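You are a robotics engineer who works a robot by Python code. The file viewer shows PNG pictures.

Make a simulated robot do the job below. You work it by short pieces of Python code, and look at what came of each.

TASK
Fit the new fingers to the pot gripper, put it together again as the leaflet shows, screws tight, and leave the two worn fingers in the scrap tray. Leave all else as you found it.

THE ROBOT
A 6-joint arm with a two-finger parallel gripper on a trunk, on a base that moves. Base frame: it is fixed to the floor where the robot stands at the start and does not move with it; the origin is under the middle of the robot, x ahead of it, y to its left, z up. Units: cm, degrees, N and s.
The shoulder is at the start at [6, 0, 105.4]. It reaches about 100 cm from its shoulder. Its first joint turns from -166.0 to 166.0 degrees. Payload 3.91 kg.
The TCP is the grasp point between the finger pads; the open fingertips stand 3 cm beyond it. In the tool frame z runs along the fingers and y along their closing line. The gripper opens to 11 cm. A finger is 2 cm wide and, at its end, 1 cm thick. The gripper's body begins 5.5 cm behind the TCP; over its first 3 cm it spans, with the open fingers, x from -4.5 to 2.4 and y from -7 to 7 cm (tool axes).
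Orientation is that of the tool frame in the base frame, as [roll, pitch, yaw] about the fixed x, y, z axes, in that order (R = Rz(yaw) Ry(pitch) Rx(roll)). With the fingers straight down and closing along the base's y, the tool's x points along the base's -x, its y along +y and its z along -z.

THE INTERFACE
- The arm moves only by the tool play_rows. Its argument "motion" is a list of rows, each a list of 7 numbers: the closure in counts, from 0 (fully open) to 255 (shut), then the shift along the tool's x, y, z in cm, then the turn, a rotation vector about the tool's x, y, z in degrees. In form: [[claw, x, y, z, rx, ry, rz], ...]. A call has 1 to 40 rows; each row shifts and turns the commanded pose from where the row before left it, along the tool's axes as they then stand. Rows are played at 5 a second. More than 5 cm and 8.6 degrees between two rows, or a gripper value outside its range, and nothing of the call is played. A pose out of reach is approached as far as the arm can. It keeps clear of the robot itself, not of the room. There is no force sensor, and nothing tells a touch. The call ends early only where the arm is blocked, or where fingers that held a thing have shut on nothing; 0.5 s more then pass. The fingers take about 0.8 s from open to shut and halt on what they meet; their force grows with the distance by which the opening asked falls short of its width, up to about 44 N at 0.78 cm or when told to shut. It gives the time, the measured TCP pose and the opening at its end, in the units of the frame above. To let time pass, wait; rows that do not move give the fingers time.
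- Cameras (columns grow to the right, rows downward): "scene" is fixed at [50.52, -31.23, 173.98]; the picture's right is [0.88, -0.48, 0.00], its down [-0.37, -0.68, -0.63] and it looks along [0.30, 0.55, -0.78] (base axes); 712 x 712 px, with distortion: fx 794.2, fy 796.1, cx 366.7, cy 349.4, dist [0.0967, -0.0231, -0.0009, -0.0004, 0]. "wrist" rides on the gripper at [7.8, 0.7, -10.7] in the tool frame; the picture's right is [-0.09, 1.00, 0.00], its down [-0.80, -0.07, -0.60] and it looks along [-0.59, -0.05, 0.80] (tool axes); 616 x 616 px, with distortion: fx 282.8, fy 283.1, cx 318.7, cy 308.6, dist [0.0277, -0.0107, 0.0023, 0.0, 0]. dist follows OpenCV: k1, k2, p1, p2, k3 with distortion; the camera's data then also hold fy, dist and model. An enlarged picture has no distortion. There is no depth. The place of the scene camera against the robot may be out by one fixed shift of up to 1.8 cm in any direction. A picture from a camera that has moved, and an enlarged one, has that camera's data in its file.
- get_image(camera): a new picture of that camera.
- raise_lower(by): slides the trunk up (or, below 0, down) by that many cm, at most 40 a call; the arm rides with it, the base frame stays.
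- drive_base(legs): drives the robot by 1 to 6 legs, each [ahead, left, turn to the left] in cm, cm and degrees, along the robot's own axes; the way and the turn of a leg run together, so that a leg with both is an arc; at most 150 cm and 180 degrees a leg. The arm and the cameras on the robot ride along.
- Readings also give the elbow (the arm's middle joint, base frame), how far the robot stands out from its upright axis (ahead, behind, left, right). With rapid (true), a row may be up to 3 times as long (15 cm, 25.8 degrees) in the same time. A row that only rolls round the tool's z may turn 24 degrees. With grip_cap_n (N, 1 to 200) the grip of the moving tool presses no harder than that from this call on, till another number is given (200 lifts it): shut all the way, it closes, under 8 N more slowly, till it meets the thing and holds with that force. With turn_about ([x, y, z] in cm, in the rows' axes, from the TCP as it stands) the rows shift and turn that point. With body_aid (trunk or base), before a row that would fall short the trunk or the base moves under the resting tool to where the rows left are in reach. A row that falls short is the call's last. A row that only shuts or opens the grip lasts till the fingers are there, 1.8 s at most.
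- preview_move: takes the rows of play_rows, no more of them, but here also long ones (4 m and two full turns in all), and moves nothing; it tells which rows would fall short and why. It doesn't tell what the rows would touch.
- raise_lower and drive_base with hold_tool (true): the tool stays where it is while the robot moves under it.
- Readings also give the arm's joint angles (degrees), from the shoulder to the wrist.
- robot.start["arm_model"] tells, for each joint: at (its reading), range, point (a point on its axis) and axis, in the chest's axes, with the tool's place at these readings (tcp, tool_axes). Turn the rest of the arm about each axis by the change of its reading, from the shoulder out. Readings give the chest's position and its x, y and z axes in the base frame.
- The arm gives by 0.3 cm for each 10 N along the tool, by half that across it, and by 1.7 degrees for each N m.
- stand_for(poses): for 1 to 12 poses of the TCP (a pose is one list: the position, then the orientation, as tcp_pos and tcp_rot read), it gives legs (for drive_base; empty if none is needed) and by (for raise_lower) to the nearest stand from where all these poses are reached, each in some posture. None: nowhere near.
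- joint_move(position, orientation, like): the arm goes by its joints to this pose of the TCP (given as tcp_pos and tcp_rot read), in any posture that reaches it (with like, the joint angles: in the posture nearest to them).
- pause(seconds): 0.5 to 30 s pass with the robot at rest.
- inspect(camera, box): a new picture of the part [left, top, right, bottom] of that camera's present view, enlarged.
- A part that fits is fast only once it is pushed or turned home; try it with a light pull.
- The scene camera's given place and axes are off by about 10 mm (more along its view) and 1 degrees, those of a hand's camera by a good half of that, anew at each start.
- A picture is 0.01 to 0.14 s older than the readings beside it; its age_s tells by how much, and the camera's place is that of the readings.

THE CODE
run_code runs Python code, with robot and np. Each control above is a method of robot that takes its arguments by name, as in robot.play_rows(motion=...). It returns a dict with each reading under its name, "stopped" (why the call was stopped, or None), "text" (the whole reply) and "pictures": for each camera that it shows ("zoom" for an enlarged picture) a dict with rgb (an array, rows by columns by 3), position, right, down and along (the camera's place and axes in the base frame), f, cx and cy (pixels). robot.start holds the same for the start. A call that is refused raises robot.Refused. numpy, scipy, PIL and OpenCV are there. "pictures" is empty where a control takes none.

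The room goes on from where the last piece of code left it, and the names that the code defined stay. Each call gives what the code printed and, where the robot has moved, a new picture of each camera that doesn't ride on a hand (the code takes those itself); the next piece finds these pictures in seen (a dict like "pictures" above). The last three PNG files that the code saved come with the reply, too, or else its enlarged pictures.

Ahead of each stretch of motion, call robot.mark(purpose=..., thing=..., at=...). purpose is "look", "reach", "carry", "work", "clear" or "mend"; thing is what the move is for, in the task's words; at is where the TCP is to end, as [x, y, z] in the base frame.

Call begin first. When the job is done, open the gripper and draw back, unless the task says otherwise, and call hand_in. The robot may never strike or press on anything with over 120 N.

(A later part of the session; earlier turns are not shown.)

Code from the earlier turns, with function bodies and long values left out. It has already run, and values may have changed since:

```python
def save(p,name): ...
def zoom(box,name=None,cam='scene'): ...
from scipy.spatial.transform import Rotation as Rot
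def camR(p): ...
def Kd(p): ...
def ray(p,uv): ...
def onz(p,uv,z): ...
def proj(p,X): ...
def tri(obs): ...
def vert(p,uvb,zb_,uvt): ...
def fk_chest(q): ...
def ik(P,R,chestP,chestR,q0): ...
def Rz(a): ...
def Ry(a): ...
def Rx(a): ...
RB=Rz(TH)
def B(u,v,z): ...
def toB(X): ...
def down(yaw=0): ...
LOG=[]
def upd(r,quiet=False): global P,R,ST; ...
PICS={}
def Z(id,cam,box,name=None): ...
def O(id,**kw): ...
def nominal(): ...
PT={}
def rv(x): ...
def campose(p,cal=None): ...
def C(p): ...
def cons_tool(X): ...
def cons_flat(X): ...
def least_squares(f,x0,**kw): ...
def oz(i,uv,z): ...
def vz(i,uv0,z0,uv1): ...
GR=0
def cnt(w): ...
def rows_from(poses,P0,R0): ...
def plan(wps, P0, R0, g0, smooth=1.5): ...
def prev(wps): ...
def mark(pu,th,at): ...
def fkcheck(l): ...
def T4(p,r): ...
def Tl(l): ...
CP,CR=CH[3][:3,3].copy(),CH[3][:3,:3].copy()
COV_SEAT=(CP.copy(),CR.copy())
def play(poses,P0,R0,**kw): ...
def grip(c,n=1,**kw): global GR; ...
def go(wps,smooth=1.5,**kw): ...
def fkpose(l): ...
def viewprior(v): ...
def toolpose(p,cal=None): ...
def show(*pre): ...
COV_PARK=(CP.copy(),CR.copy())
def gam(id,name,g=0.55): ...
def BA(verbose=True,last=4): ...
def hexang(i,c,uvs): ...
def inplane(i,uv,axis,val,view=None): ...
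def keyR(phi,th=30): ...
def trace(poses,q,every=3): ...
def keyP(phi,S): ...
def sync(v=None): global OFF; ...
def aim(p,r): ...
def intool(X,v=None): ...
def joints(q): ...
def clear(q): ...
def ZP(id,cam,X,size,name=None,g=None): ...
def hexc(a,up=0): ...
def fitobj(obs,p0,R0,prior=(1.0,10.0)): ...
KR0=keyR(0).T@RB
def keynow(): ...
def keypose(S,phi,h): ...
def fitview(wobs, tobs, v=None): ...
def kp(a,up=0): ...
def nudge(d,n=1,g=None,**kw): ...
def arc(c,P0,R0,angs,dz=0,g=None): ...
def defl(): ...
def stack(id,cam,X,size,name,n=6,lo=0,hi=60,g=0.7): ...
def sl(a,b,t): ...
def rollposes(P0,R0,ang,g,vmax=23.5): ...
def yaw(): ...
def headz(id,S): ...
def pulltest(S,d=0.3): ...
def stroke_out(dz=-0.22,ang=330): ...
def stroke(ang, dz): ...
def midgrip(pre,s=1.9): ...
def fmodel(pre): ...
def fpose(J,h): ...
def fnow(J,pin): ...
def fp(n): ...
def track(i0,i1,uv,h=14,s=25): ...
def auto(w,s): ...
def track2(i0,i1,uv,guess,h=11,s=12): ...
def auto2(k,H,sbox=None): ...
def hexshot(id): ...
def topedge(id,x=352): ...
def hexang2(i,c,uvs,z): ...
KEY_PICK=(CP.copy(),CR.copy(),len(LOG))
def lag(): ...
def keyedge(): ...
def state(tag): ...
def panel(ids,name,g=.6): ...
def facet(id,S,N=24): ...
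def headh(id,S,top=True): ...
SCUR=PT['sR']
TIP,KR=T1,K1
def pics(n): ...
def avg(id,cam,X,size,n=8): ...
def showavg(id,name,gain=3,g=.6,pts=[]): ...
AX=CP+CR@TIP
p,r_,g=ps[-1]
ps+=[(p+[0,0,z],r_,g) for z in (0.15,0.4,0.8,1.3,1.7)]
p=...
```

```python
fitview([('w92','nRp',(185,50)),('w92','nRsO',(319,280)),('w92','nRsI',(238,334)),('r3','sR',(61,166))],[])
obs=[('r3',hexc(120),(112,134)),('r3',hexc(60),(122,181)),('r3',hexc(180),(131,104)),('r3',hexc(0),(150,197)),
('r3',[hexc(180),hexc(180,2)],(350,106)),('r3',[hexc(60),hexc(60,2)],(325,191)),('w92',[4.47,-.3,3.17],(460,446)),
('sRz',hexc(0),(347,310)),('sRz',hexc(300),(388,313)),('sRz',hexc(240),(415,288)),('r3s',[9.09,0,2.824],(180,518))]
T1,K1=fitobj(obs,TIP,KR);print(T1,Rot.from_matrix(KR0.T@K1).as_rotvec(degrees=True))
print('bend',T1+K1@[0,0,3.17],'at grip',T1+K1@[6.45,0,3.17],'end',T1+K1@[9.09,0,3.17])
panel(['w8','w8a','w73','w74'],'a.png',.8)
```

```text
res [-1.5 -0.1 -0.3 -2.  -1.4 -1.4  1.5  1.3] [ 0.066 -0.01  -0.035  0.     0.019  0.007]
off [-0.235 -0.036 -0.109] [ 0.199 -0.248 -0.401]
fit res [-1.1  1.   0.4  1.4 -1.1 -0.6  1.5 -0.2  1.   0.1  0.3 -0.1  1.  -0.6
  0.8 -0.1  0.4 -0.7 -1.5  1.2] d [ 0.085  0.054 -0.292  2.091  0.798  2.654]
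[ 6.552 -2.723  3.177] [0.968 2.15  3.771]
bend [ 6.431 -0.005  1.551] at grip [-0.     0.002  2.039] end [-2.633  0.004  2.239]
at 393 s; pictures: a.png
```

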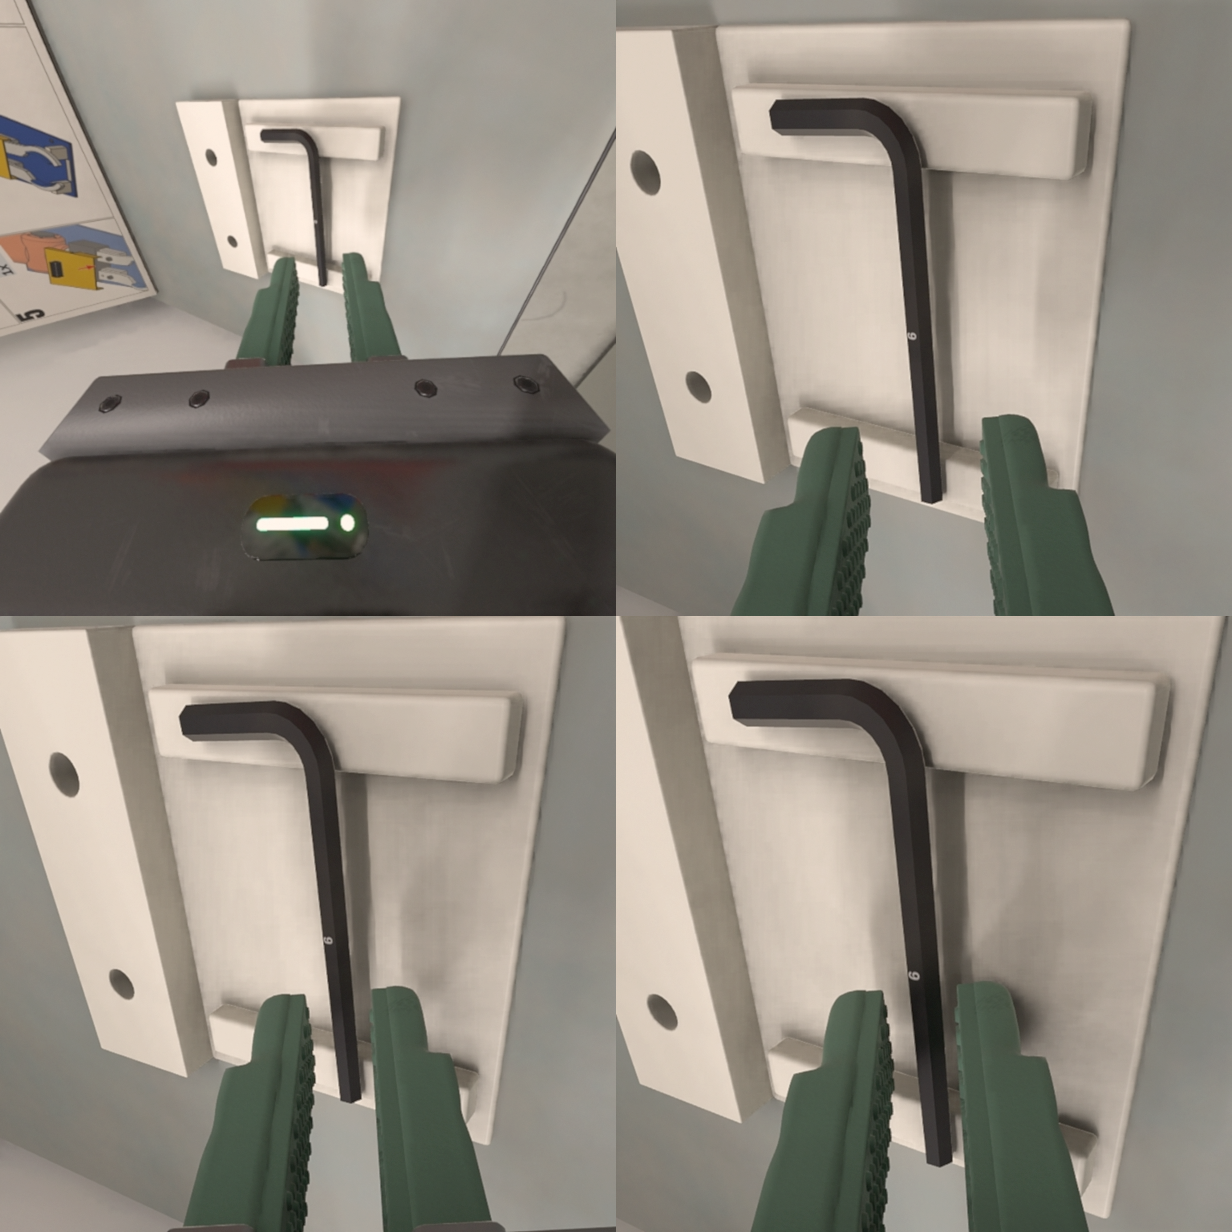

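```python
TIP,KR=T1,K1
kx=np.array([np.cos(np.radians(93.6)),np.sin(np.radians(93.6)),0]);kz=Rz(90)@kx
KW=RB@np.c_[kx,np.cross(kz,kx),kz]
def restpose(h):
    Rr=KW@KR.T;return B(71.05,31.55,81.52+h)-Rr@(TIP+KR@[0,0,3.17]),Rr
pr,rr=restpose(0.25);print(toB(pr),Rot.from_matrix(RB.T@rr).as_euler('xyz',degrees=True))
for v in (12,26,106,107): sync(v)
OFF=(B(-0.12,0.03,0.15),np.eye(3))
pK,rK=aim(*restpose(1.3))
wp=[(CP+B(0,0.5,1.8),None,None,1.5),(B(73,15,96),sl(CR,rK,0.5),None,4.0),(pK+[0,0,4],rK,None,3.5),(pK,None,None,1.2)]
ps=plan(wp,CP,CR,GR,2.5);trace(ps,np.array(ST['joint angles']),2)
for p,r_,g in ps[::2]: print(toB(p+r_@TIP).round(1),toB(p+r_@[7.8,.7,-10.7]).round(1))
print(robot.preview_move(motion=rows_from(ps,CP,CR))['text'])
```

```text
[69.612 37.767 83.514] [-148.96     3.751  -84.215]
off [-0.223 -0.036  0.402] [-0.05  -0.304 -0.02 ]
off [-0.104  0.034  0.164] [ 0.133 -0.325 -0.023]
off [-0.022  0.     0.176] [-0.086 -0.298 -0.124]
off [-0.073  0.051  0.257] [-0.072 -0.467 -0.149]
0 [ 75.8 -11.6  94.6] [ -18.   51.    0.  103.  -54.   75. -115.] 0.0
2 [75.6 -9.1 95.9] [ -21.   48.    0.  102.  -49.   76. -115.] 0.0
4 [74.9 -2.5 96.1] [ -27.   45.    0.   98.  -36.   75. -109.] 0.0
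6 [74.1  4.6 96. ] [-33.  42.   0.  96. -26.  72. -99.] 0.0
8 [73.4 11.7 96. ] [-38.  40.   0.  94. -18.  66. -87.] 0.0
10 [72.5 18.3 94.9] [-44.  39.   0.  95. -15.  56. -73.] 0.0
12 [71.6 24.4 92.9] [-50.  40.   0.  97. -18.  43. -54.] 0.0
14 [70.8 30.6 90.8] [-56.  43.   0. 101. -33.  29. -23.] 0.0
16 [70.  36.1 88.7] [-58.  48.   0. 103. -68.  22.  24.] 0.0
18 [69.7 37.7 86.4] [-58.  52.   0. 103. -85.  22.  43.] 0.0
20 [69.7 37.7 84.7] [-57.  54.   0. 103. -91.  21.  49.] 0.0
21 [69.7 37.7 84.4] [-57.  54.   0. 103. -92.  21.  49.] 0.0
[ 82.  -14.   90.6] [ 85.   -3.8 100.2]
[ 81.9 -11.6  92. ] [ 84.8  -2.  102.3]
[81.3 -5.3 92.8] [ 83.7   2.2 104.8]
[80.6  1.3 93.3] [ 81.8   6.5 106.7]
[79.8  7.9 93.8] [ 79.3  10.7 107.8]
[78.7 13.9 93. ] [ 76.1  14.6 107.1]
[77.4 19.5 91.2] [ 72.5  18.5 104.7]
[76.  25.1 89.2] [ 68.8  22.8 101.4]
[74.7 30.2 87. ] [65.4 27.4 97.6]
[74.3 31.7 84.7] [64.5 28.8 94.7]
[74.3 31.7 82.9] [64.5 28.8 92.9]
every row is in reach
at 393 s; pictures: scene
```

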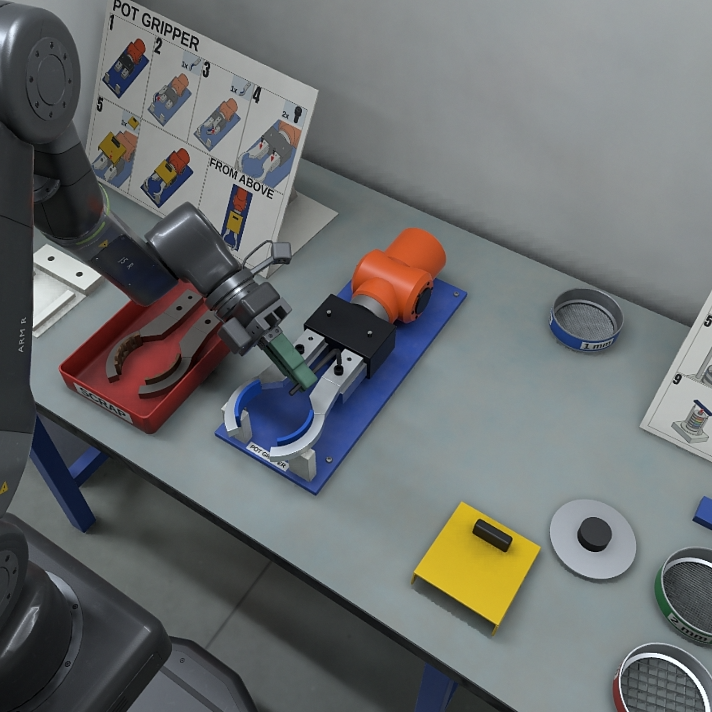

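```python
mark('carry','hex key back to its rest',aim(*restpose(0.25))[0])
r=play(ps,CP,CR)
ZP('w93','wrist',B(72.5,35,81.5),290,'a.png',.9)
for n in ['hL','hR','bLF','bRF','bRB','bLB','restRF']: print(n,proj(C('w93'),PT[n])[0].round(1),proj(C('w73'),PT[n])[0].round(1),proj(C('w8a'),PT[n])[0].round(1))
Pt,Rt=toolpose(len(LOG));print(toB(Pt+Rt@(TIP+KR@[0,0,3.17])))
```

```text
t 398.5 B [69.815 37.674 84.37 ] rotB [-31.1  -3.5  95.6] w 0.49 q [-57.1, 54.3, 0.0, 103.1, -91.6, 21.5, 49.3] stop None
 rows 22 err [ 0.083 -0.063 -0.044] [-0.244 -0.084 -0.189]
hL [150.8 391.9] [122.  368.5] [ 82.5 387.2]
hR [ 86.2 181.3] [ 64.3 158.6] [ 29.3 172.8]
bLF [216.6 483.4] [187.  461.4] [147.6 483.4]
bRF [104.4  27.6] [86.8 13.2] [56.1 30.1]
bRB [-17.4  27. ] [-29.   17.3] [-60.5  32.8]
bLB [132.5 449.6] [101.9 432.1] [ 59.8 455.3]
restRF [636.4  25.8] [565.4  -1.5] [513.5  19.9]
[71.088 31.423 82.577]
at 399 s; pictures: scene, a.png
```

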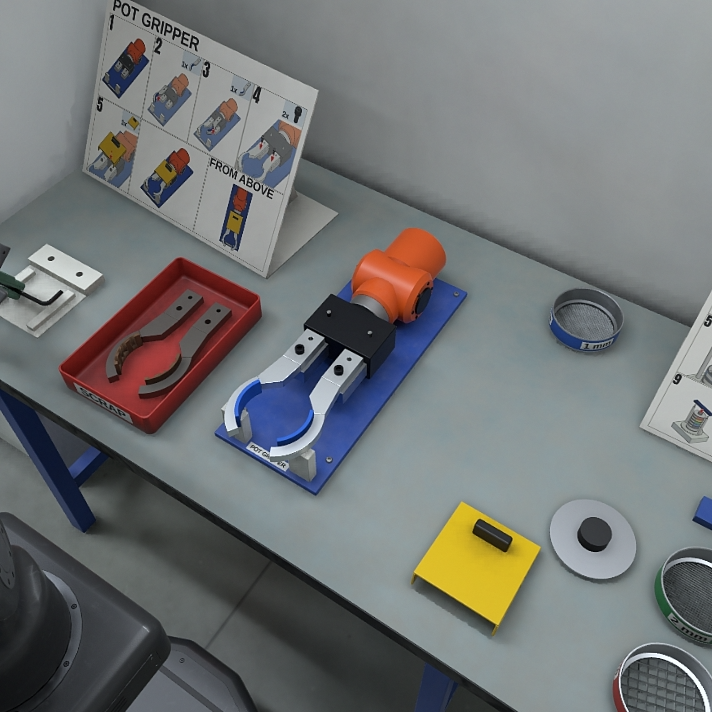

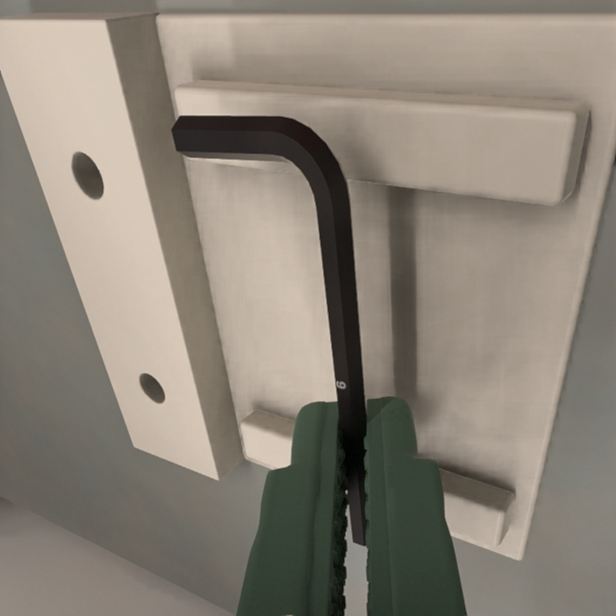

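```python
fitview([('w93','hL',(152,388)),('w93','hR',(88,175)),('w93','bLF',(219,480)),('w93','bRF',(106,19)),('w93','bLB',(133,447))],[])
Pt,Rt=toolpose(len(LOG))
for x in ([0,0,0],[0,0,3.17],[9.09,0,3.17]): print(toB(Pt+Rt@(TIP+KR@x)))
for x in ([1,1.3,3],[-1,1.3,3],[-1,-1.3,3]): print('finger',toB(Pt+Rt@x))
ZP('s93','scene',B(71,35,82),100,'a.png',.8)
for s in ['sL','sR']: ZP(s+'z','scene',PT[s],40);print(s,facet(s+'z',PT[s]))
ZP('s93b','scene',B(82,-11,88),170,'b.png',.7)
```

```text
res [ 0.2  0.1 -0.4  0.2 -0.8  0.2  0.3  0.   0.7 -0.4] [-0.007  0.144  0.046 -0.002 -0.003  0.   ]
off [-0.007  0.044 -0.075] [-0.227 -0.083 -0.144]
[74.314 31.744 82.626]
[71.15  31.553 82.622]
[70.602 40.627 82.585]
finger [70.238 37.029 81.044]
finger [70.042 39.015 81.166]
finger [72.265 39.152 82.507]
sL (21, np.float64(8.6), 20, np.float64(0.655))
sR (19, np.float64(7.7), 19, np.float64(0.655))
at 399 s; pictures: a.png, b.png
```

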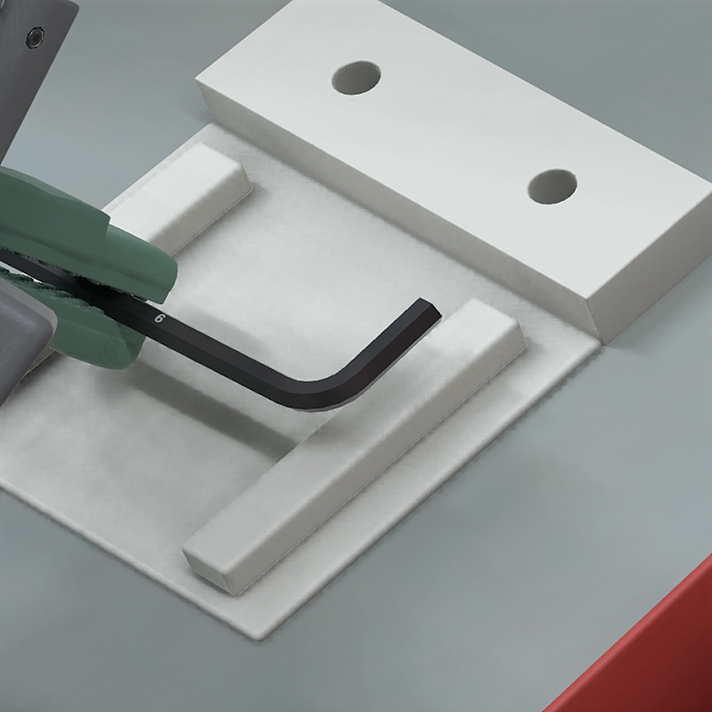

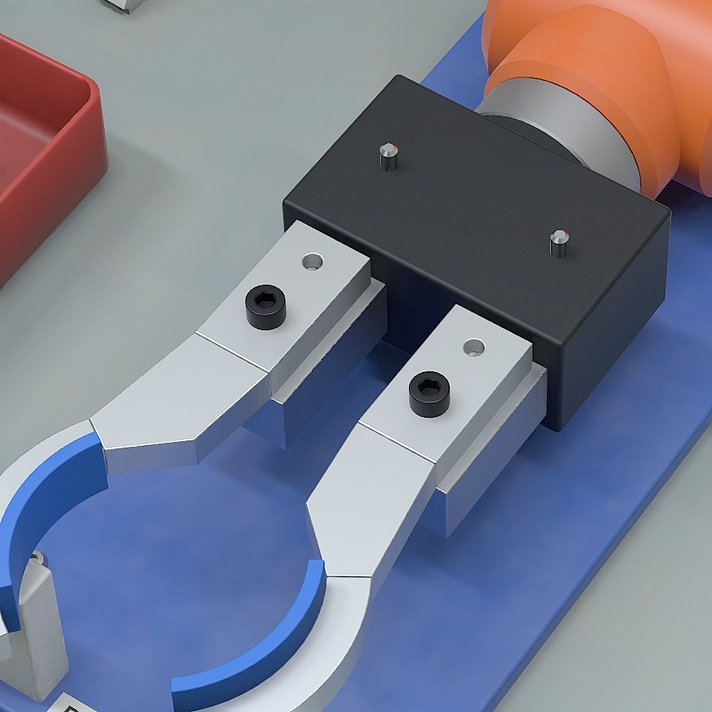

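```python
r=go([(CP+B(-0.18,0.03,-0.83),None,None,0.4)],1.0)
mark('clear','hex key on its rest',CP-3*CR[:,2])
p=CP-0.28*CR[:,1]
r=play([(CP-0.1*CR[:,1],CR,cnt(1.35)),(p,CR,cnt(1.35)),(p,CR,cnt(1.35))],CP,CR)
ZP('w94','wrist',B(72.5,35,81.5),290,'a.png',.9);ZP('s94','scene',B(71,35,82),100,'b.png',.8)
for n in ['kSa','kSb','kLa','k6']: print(n,proj(C('s94'),PT[n])[0].round(1),proj(C('w94'),PT[n])[0].round(1))
ZP('s94c','scene',COV_PARK[0]+B(-3,0,-3),150,'c.png',.8)
for n in ['T_kFR','T_kFL','T_kBR']: print(n,PT[n],proj(C('s94c'),COV_PARK[0]+COV_PARK[1]@PT[n])[0].round(1),toB(COV_PARK[0]+COV_PARK[1]@PT[n]))
for k,p in PICS.items():
    if p.get('cam')=='wrist' and p['view']<10: print(k,p['view'],toB(p['P']).round(1),round(p['f']))
```

```text
t 399.6 B [69.533 37.804 83.57 ] rotB [-31.1  -3.5  95.6] w 0.49 q [-56.9, 55.2, 0.0, 103.0, -94.1, 21.5, 51.9] stop None
 rows 4 err [-0.019  0.036 -0.014] [-0.244 -0.084 -0.189]
t 400.2 B [69.708 37.664 83.8  ] rotB [-31.6  -3.8  95.6] w 1.28 q [-56.7, 55.1, 0.0, 103.2, -95.5, 21.8, 53.0] stop None
 rows 3 err [-0.084 -0.118  0.072] [ 0.104 -0.551 -0.222]
kSa [443.9 341.9] [206.1 119.6]
kSb [432.7 335.3] [210.3 140.5]
kLa [ 20.7 266.5] [375.1 524.2]
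k6 [175.4 354.5] [367.4 371.1]
T_kFR [5.591 9.546 3.301] [437.9 680.8] [ 65.477 -47.091  83.776]
T_kFL [-5.475  9.585  3.294] [ 42.1 438.6] [ 65.439 -36.025  83.791]
T_kBR [ 5.621 -2.977  3.43 ] [637.7 329.3] [ 77.699 -47.121  81.045]
zw 0 [ 33.6 -37.9 100.4] 877
w1a 1 [ 74.9 -21.7 100.4] 626
w1b 1 [ 74.9 -21.7 100.4] 704
w1c 1 [ 74.9 -21.7 100.4] 1028
w1d 1 [ 74.9 -21.7 100.4] 975
w1e 1 [ 74.9 -21.7 100.4] 974
w1f 1 [ 74.9 -21.7 100.4] 1173
w2 2 [ 89.1 -10.8  98. ] 283
w2a 2 [ 89.1 -10.8  98. ] 549
w2b 2 [ 89.1 -10.8  98. ] 1463
w3 4 [ 89.1 -10.7  93.3] 283
w3a 4 [ 89.1 -10.7  93.3] 461
w3b 4 [ 89.1 -10.7  93.3] 1455
w4 5 [ 88.8 -10.9  98.8] 283
w5 6 [ 75.2 -41.5  86.7] 283
w5a 6 [ 75.2 -41.5  86.7] 441
w5b 6 [ 75.2 -41.5  86.7] 461
w6 8 [ 75.2 -41.6  85.1] 461
w7 9 [80.8 -5.1 96.1] 283
w7a 9 [80.8 -5.1 96.1] 796
w7R 9 [80.8 -5.1 96.1] 2931
w7L 9 [80.8 -5.1 96.1] 3490
w7b 9 [80.8 -5.1 96.1] 532
at 400 s; pictures: scene, a.png, b.png, c.png
```

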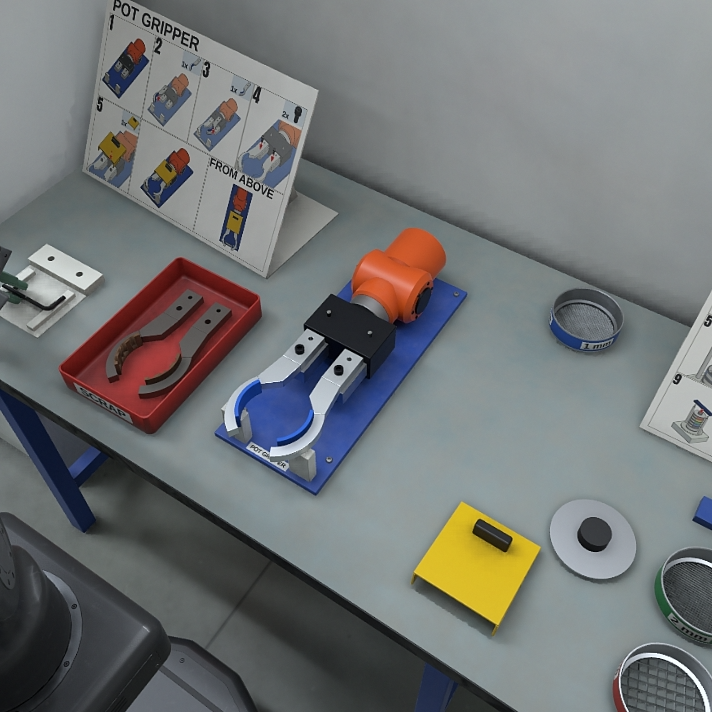

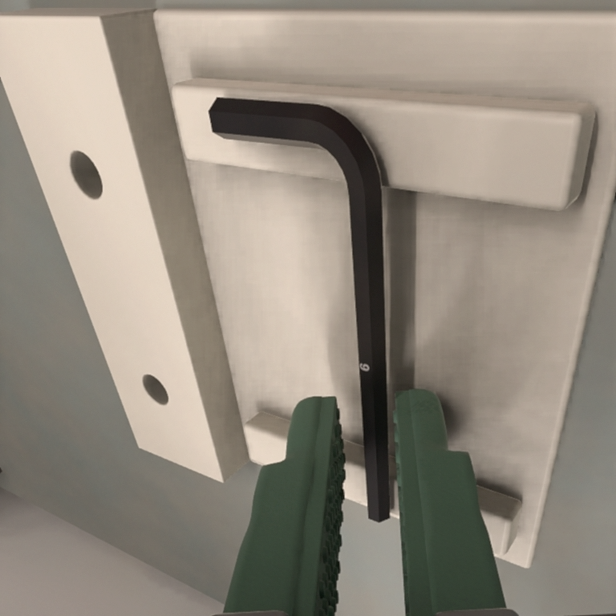

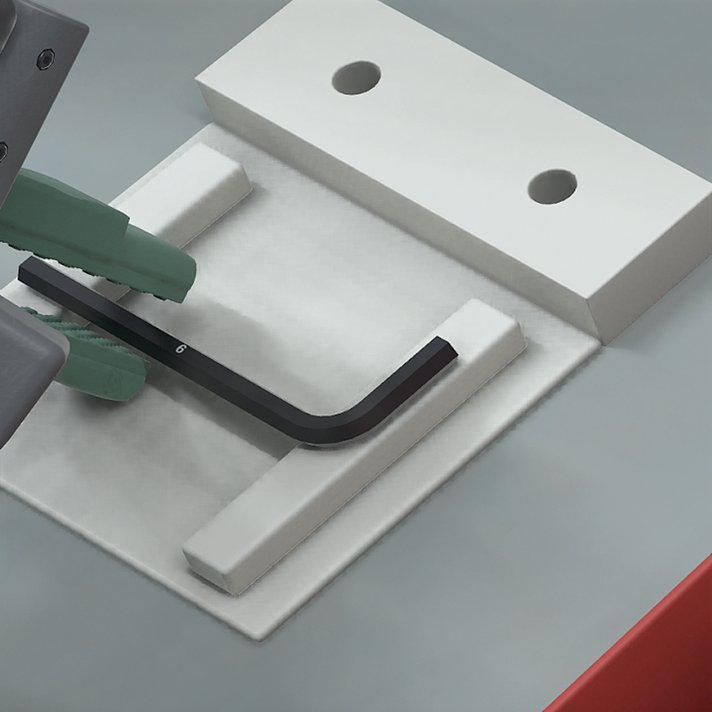

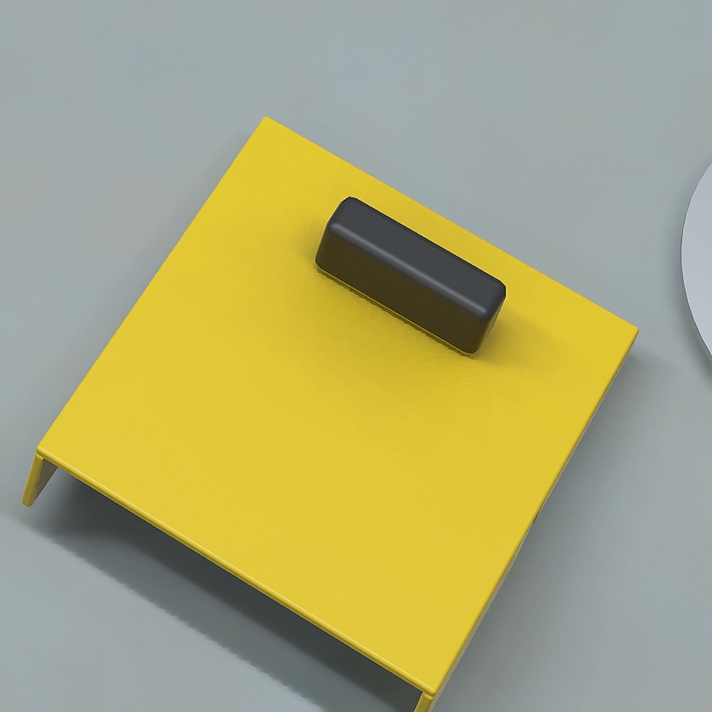

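```python
Z('lf1','scene',[70,0,330,280],'a.png');Z('lf2','scene',[215,80,325,200],'b.png');Z('lf3','scene',[80,90,200,210],'c.png')
pC,rC=COV_PARK[0],COV_PARK[1]
wp=[(CP-3.0*CR[:,2],None,None,1.5),(B(69,29,92),None,None,4.5),(B(71,5,96),sl(CR,rC,0.4),cnt(3.5),4.8),(B(74,-22,96),sl(CR,rC,0.85),None,4.8),(pC-6.5*rC[:,2],rC,None,4.0),(pC,None,None,1.5)]
ps=plan(wp,CP,CR,GR,2.5);trace(ps,np.array(ST['joint angles']),2)
print(robot.preview_move(motion=rows_from(ps,CP,CR))['text'])
```

```text
0 [69.6 37.7 84. ] [-57.  55.   0. 103. -93.  21.  51.] 0.0
2 [68.7 36.7 86.2] [-58.  51.   0. 106. -90.  22.  48.] 0.0
4 [68.8 30.9 90.4] [-53.  43.   0. 114. -93.  19.  46.] 0.0
6 [69.6 22.1 93.1] [-43.  35.   0. 121. -85.  13.  31.] 0.0
8 [70.4 12.7 94.7] [-37.  28.   0. 120. -30.  15. -29.] 0.0
10 [71.2  3.3 95.9] [-22.  25.   0. 115.  -3.  27. -68.] 0.0
12 [72.2 -6.2 96. ] [ -6.  27.   0. 109.   3.  38. -88.] 0.0
14 [ 73.3 -15.7  96. ] [   7.   32.    0.  101.    2.   49. -100.] 0.0
16 [ 74.4 -24.5  95.3] [  17.   38.    0.   91.   -1.   57. -108.] 0.0
18 [ 75.5 -32.3  93.6] [  25.   45.    0.   82.   -4.   61. -113.] 0.0
20 [ 76.5 -39.3  91.6] [  30.   53.    0.   72.   -6.   66. -118.] 0.0
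22 [ 76.4 -41.5  89. ] [  32.   56.    0.   69.   -7.   65. -119.] 0.0
24 [ 75.8 -41.5  86.2] [  32.   59.    0.   71.   -7.   61. -118.] 0.0
26 [ 75.5 -41.5  85. ] [  32.   59.    0.   71.   -7.   60. -118.] 0.0
every row is in reach
at 400 s; pictures: scene, a.png, b.png, c.png
```

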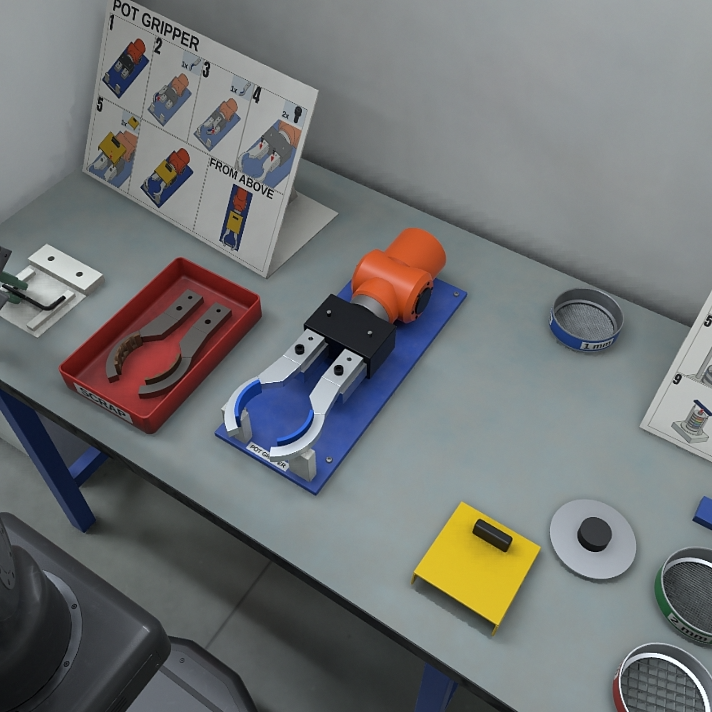

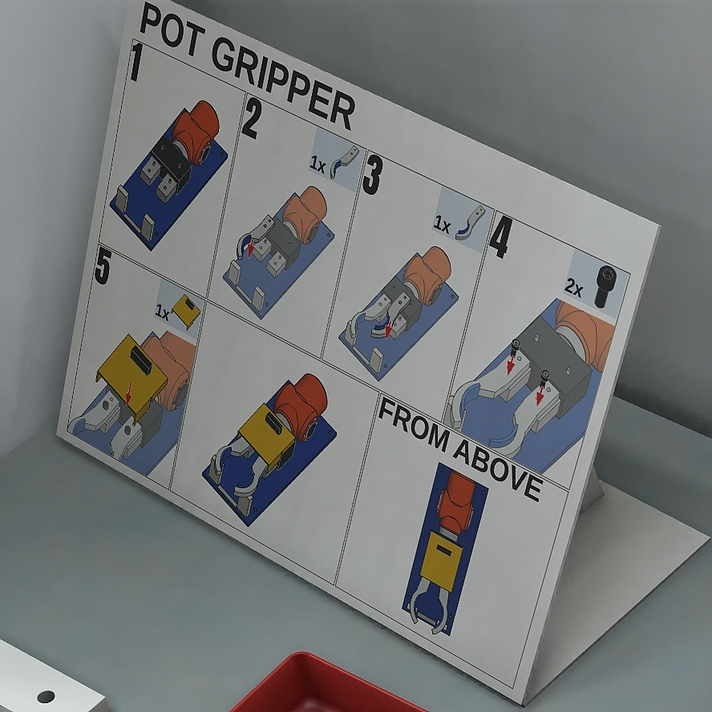

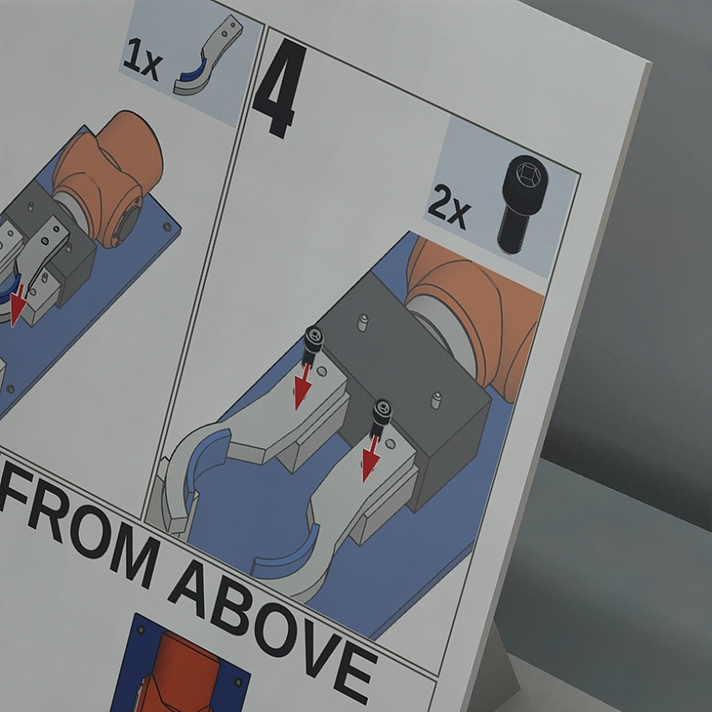

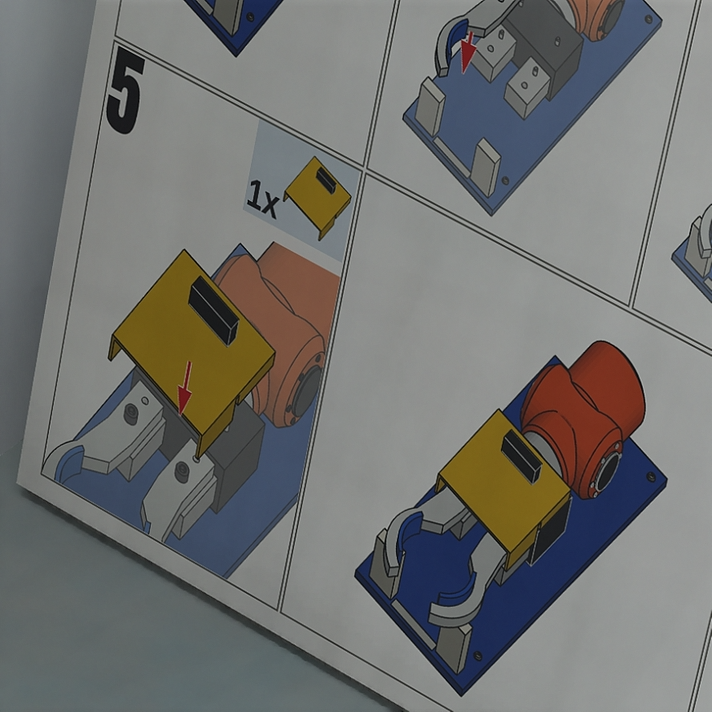

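```python
wp=[(CP-3.0*CR[:,2],None,None,1.3),(B(69,30,91.5),sl(CR,rC,0.25),None,4.0),(B(71,5,96),sl(CR,rC,0.6),cnt(3.5),4.8),(B(74,-22,96),sl(CR,rC,0.85),None,4.8),(pC-6.5*rC[:,2],rC,None,4.0),(pC,None,None,1.4)]
ps=plan(wp,CP,CR,GR,2.2);trace(ps,np.array(ST['joint angles']),3)
mark('reach','cover',pC)
r=play(ps,CP,CR)
Z('w95','wrist',[225,20,605,400]);panel(['w95','w6','w3a','w5b'],'a.png',.8)
ZP('s95','scene',B(71,35,82),100,'b.png',.8)
```

```text
0 [69.6 37.7 84. ] [-57.  55.   0. 103. -93.  21.  51.] 0.0
3 [68.5 35.5 87.6] [-58.  49.   0. 106. -79.  20.  37.] 0.0
6 [69.4 24.5 92.5] [-51.  37.   0. 109. -27.  23. -18.] 0.0
9 [70.6 10.6 95. ] [-33.  29.   0. 111.  -4.  32. -57.] 0.0
12 [71.9 -3.4 96. ] [-10.  28.   0. 108.   2.  42. -83.] 0.0
15 [ 73.5 -17.4  96. ] [   9.   33.    0.   98.    0.   52. -101.] 0.0
18 [ 75.1 -29.6  94.2] [  22.   43.    0.   85.   -3.   59. -111.] 0.0
21 [ 76.6 -40.1  91.4] [  31.   53.    0.   71.   -6.   66. -118.] 0.0
24 [ 76.  -41.5  87.5] [  32.   57.    0.   70.   -7.   63. -119.] 0.0
27 [ 75.5 -41.5  85. ] [  32.   59.    0.   71.   -7.   60. -118.] 0.0
t 406.2 B [ 75.253 -41.746  84.93 ] rotB [11.7 -0.2 89.7] w 3.59 q [32.7, 59.1, 0.0, 71.6, -7.2, 59.4, -118.7] stop None
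 rows 28 err [-0.247 -0.246 -0.09 ] [ 0.199 -0.301 -0.301]
at 406 s; pictures: scene, a.png, b.png
```

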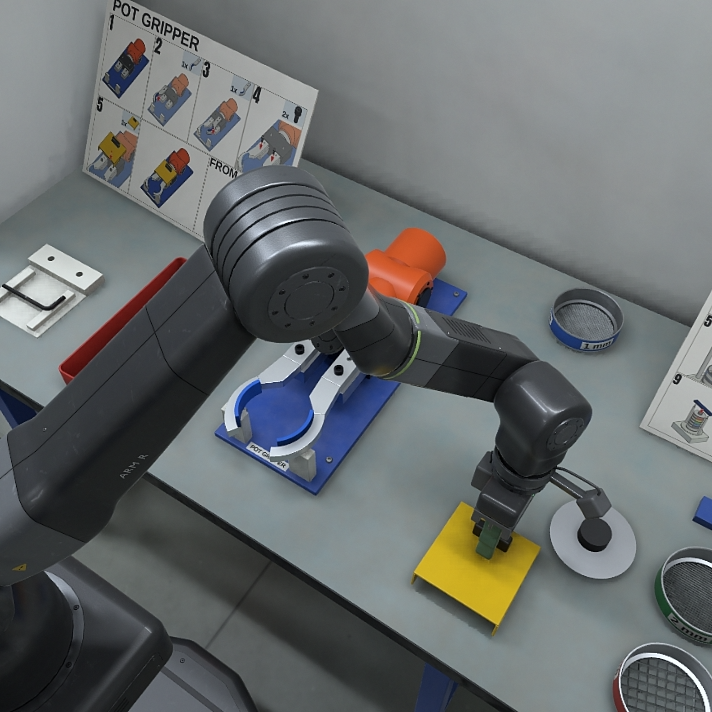

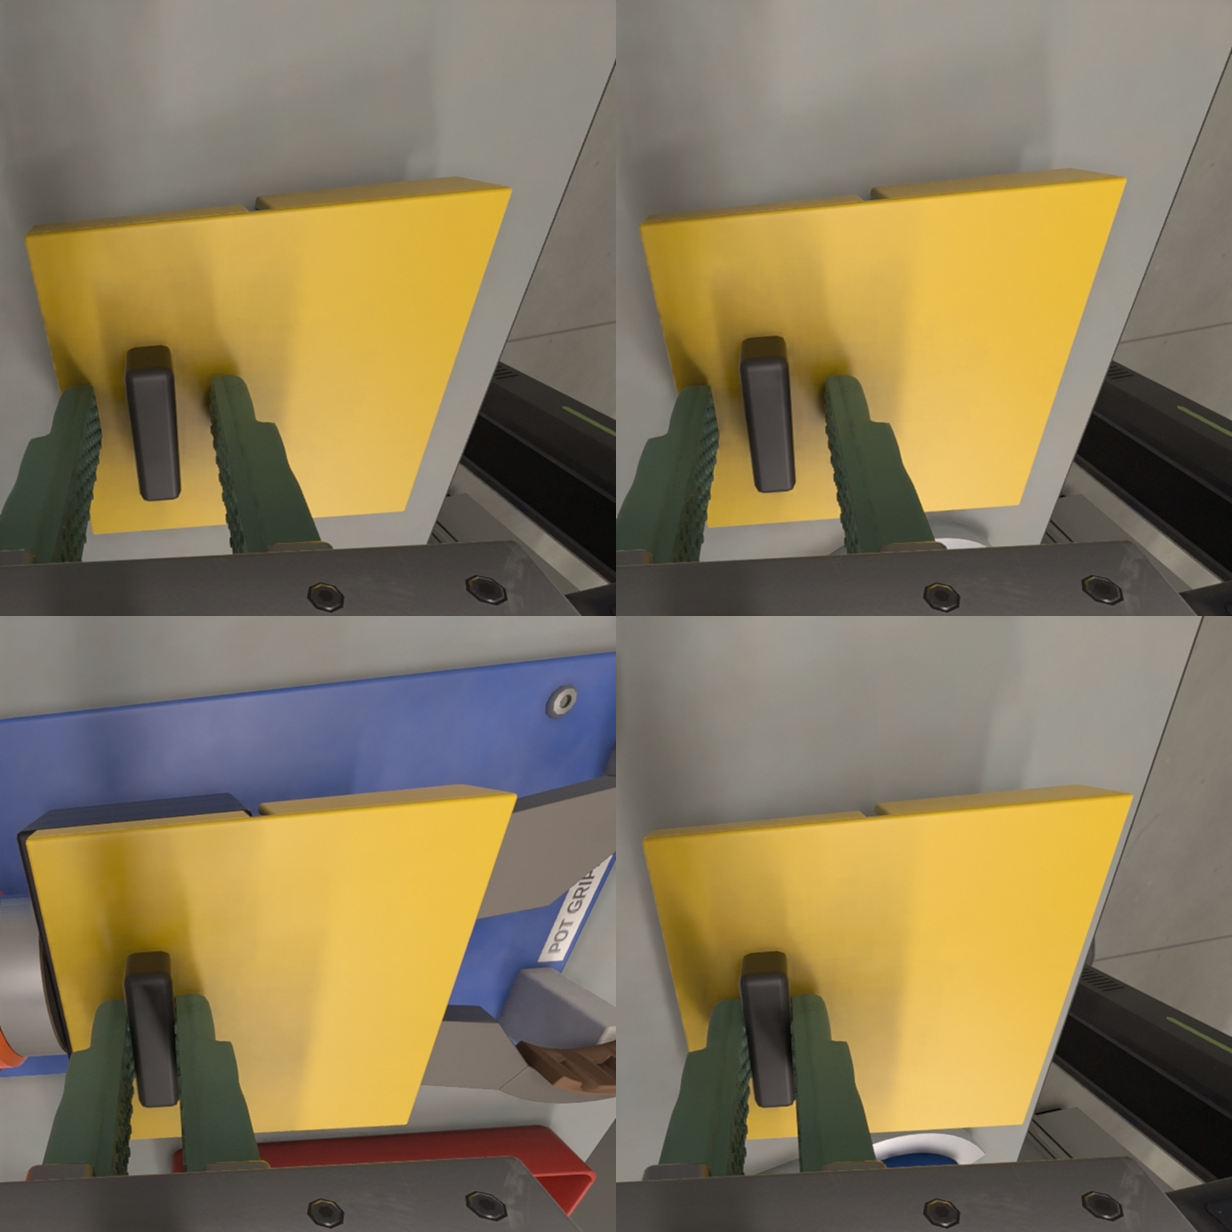

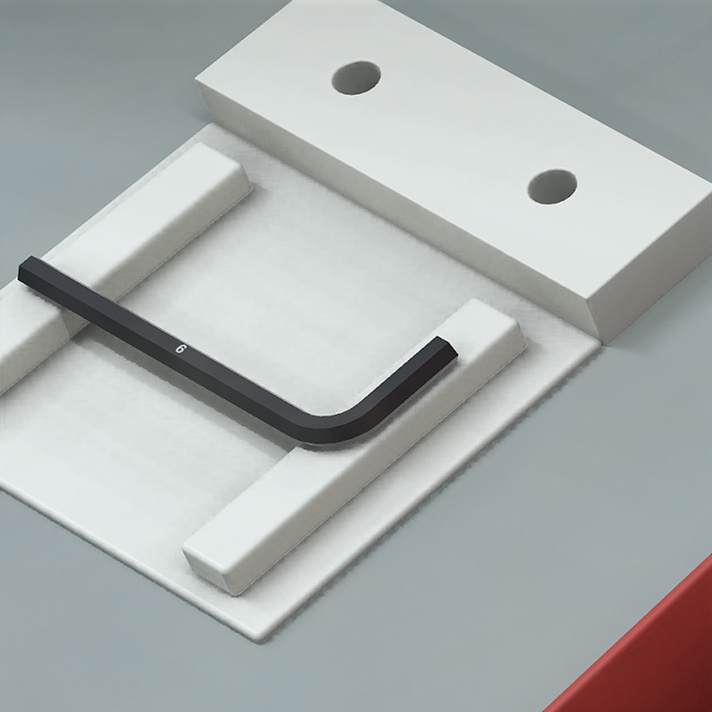

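```python
r=grip(255)
Z('w96','wrist',[225,20,605,400]);gam('w96','a.png',.8);gam('w3a','b.png',.8)
```

```text
t 407.2 B [ 75.252 -41.769  84.94 ] rotB [11.3 -0.2 89.9] w 1.33 q [32.8, 59.0, 0.0, 71.7, -7.0, 59.2, -118.9] stop None
at 407 s; pictures: scene, a.png, b.png
```

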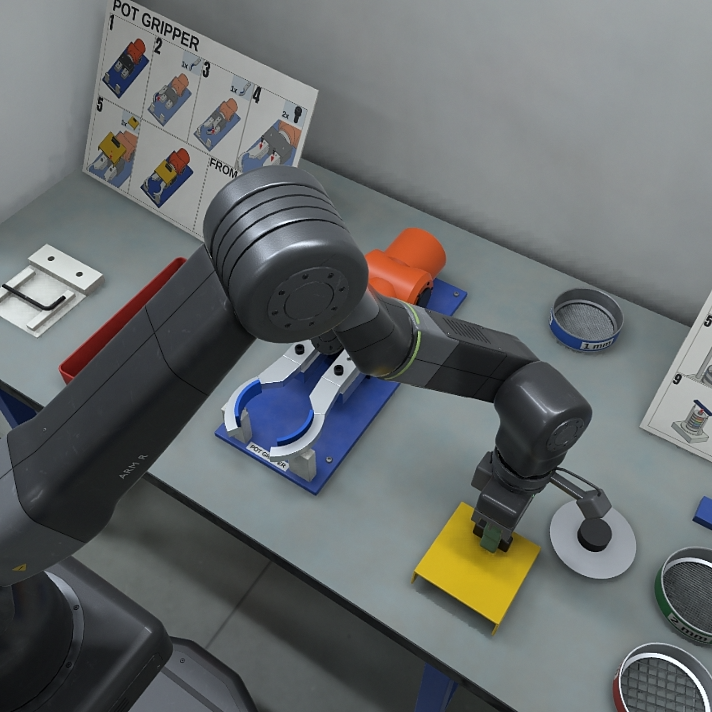

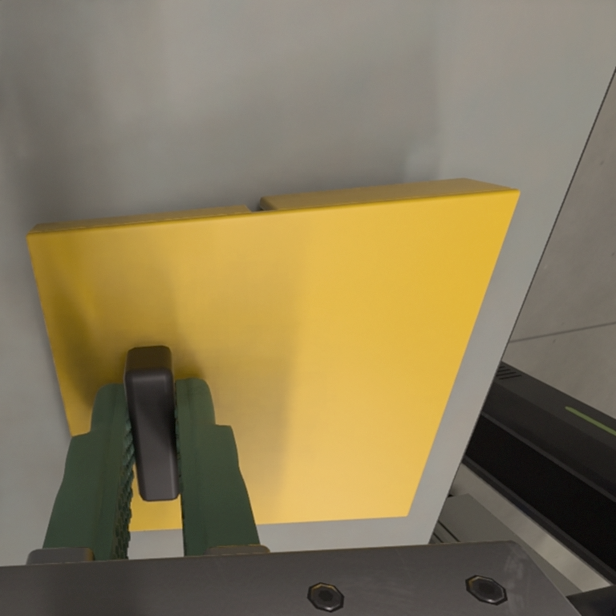

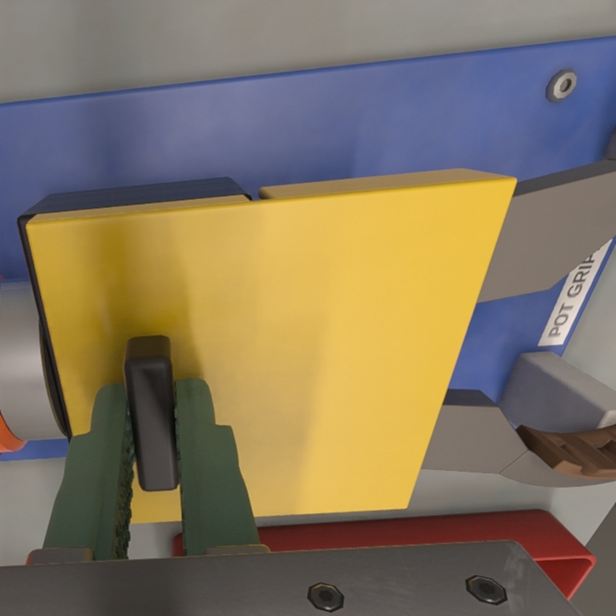

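```python
cobs=lambda i,a,b,c:[(i,PT['T_kFR'],a),(i,PT['T_kFL'],b),(i,PT['T_kBR'],c)]
c0,Q0=fitobj(cobs('w3a',(517,179),(407,508),(26,223)),np.zeros(3),np.eye(3),(1,1))
c1,Q1=fitobj(cobs('w96',(520.5,190),(408.5,516.5),(26,235)),np.zeros(3),np.eye(3),(1,1))
Ps,Rs=toolpose(4);print(toB(Ps),Rot.from_matrix(RB.T@Rs).as_euler('xyz',degrees=True),toB(COV_SEAT[0]))
COVW=(Ps+Rs@c0,Rs@Q0)
def covpose(h):
    Rr=COVW[1]@Q1.T;return COVW[0]-Rr@c1+[0,0,h],Rr
sync(4)
pS,rS=aim(*covpose(0));print(toB(pS),Rot.from_matrix(RB.T@rS).as_euler('xyz',degrees=True))
wp=[(CP+[0,0,3.5],None,None,1.6),(B(80,-33,98),sl(CR,rS,.6),None,3.2),(pS+B(-1,-6,6),rS,None,3.2),(pS+[0,0,5.5],None,None,2.4),(pS+[0,0,1.6],None,None,1.0)]
ps=plan(wp,CP,CR,GR,2.0);trace(ps,np.array(ST['joint angles']),2)
for n in ['covFL','covFR','covBR','covBL','pinL','pinR']: print(n,toB(PT[n]))
```

```text
fit res [-0.1  0.3  0.3 -0.2 -0.2 -0.2] d [ 0.005 -0.01  -0.002 -0.098 -0.087 -0.015]
fit res [-0.1  0.6  0.7 -0.4 -0.3 -0.4] d [-0.232  0.001 -0.267 -0.076  0.025 -0.113]
[ 88.983 -10.835  93.303] [-179.729   -0.09   -89.647] [ 89.117 -10.899  93.299]
off [-0.133  0.064  0.004] [ 0.011 -0.071  0.153]
[ 89.129 -11.136  93.034] [-179.822    0.012  -89.899]
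0 [ 75.5 -41.5  85.4] [  32.   59.    0.   71.   -7.   60. -118.] 0.0
2 [ 75.7 -41.2  88.2] [  32.   56.    0.   71.   -7.   63. -119.] 0.0
4 [ 77.3 -38.1  92.3] [  29.   51.    0.   73.   -5.   64. -117.] 0.0
6 [ 79.4 -34.2  96.6] [  25.   46.    0.   74.   -3.   65. -114.] 0.0
8 [ 82.  -29.2  98.2] [  20.   44.    0.   75.   -1.   65. -110.] 0.0
10 [ 84.8 -23.6  98.6] [  13.   43.    0.   75.   -0.   64. -104.] 0.0
12 [ 87.5 -18.2  98.9] [  7.  43.   0.  74.   0.  63. -98.] 0.0
14 [ 88.8 -13.4  98.7] [  2.  43.   0.  74.   0.  63. -93.] 0.0
16 [ 89.1 -11.1  97.5] [  0.  44.   0.  74.   0.  61. -91.] 0.0
18 [ 89.1 -11.1  95.6] [  0.  46.   0.  75.   0.  59. -91.] 0.0
20 [ 89.1 -11.1  94.6] [  0.  47.   0.  76.   0.  58. -91.] 0.0
covFL [79.387 -5.416 89.98 ]
covFR [ 79.459 -16.497  89.913]
covBR [ 91.976 -16.471  90.008]
covBL [91.923 -5.31  89.976]
pinL [88.974 -7.476 89.38 ]
pinR [ 89.052 -14.271  89.359]
at 407 s; pictures: none, as the robot has not moved
```

```python
mark('carry','cover onto the pot gripper',pS)
r=play(ps,CP,CR)
Z('w97','wrist',[225,20,605,400]);Z('w97b','wrist',[0,80,120,200]);panel(['w97','w97b','w3a','w3b'],'a.png',.8)
Z('s97','scene',[270,225,450,405],'b.png');gam('sh3','c.png',1)
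Pt,Rt=toolpose(len(LOG))
for n in ['T_kFL','T_kFR','T_kBR']: print(n,proj(C('s97'),Pt+Rt@(c1+Q1@PT[n]))[0].round(1),proj(C('sh3'),COVW[0]+COVW[1]@PT[n])[0].round(1))
```

```text
t 412.3 B [ 89.031 -11.265  94.67 ] rotB [-0.3 -0.3 89.8] w 1.33 q [0.2, 46.3, 0.0, 76.1, 0.1, 57.3, -90.4] stop None
 rows 21 err [-0.098 -0.129  0.036] [ 0.288 -0.122 -0.302]
T_kFL [ 21.1 451.4] [ 21.9 481.9]
T_kFR [294.5 599.8] [293.5 627.1]
T_kBR [498.5 357.4] [492.7 384.6]
at 412 s; pictures: scene, a.png, b.png, c.png
```

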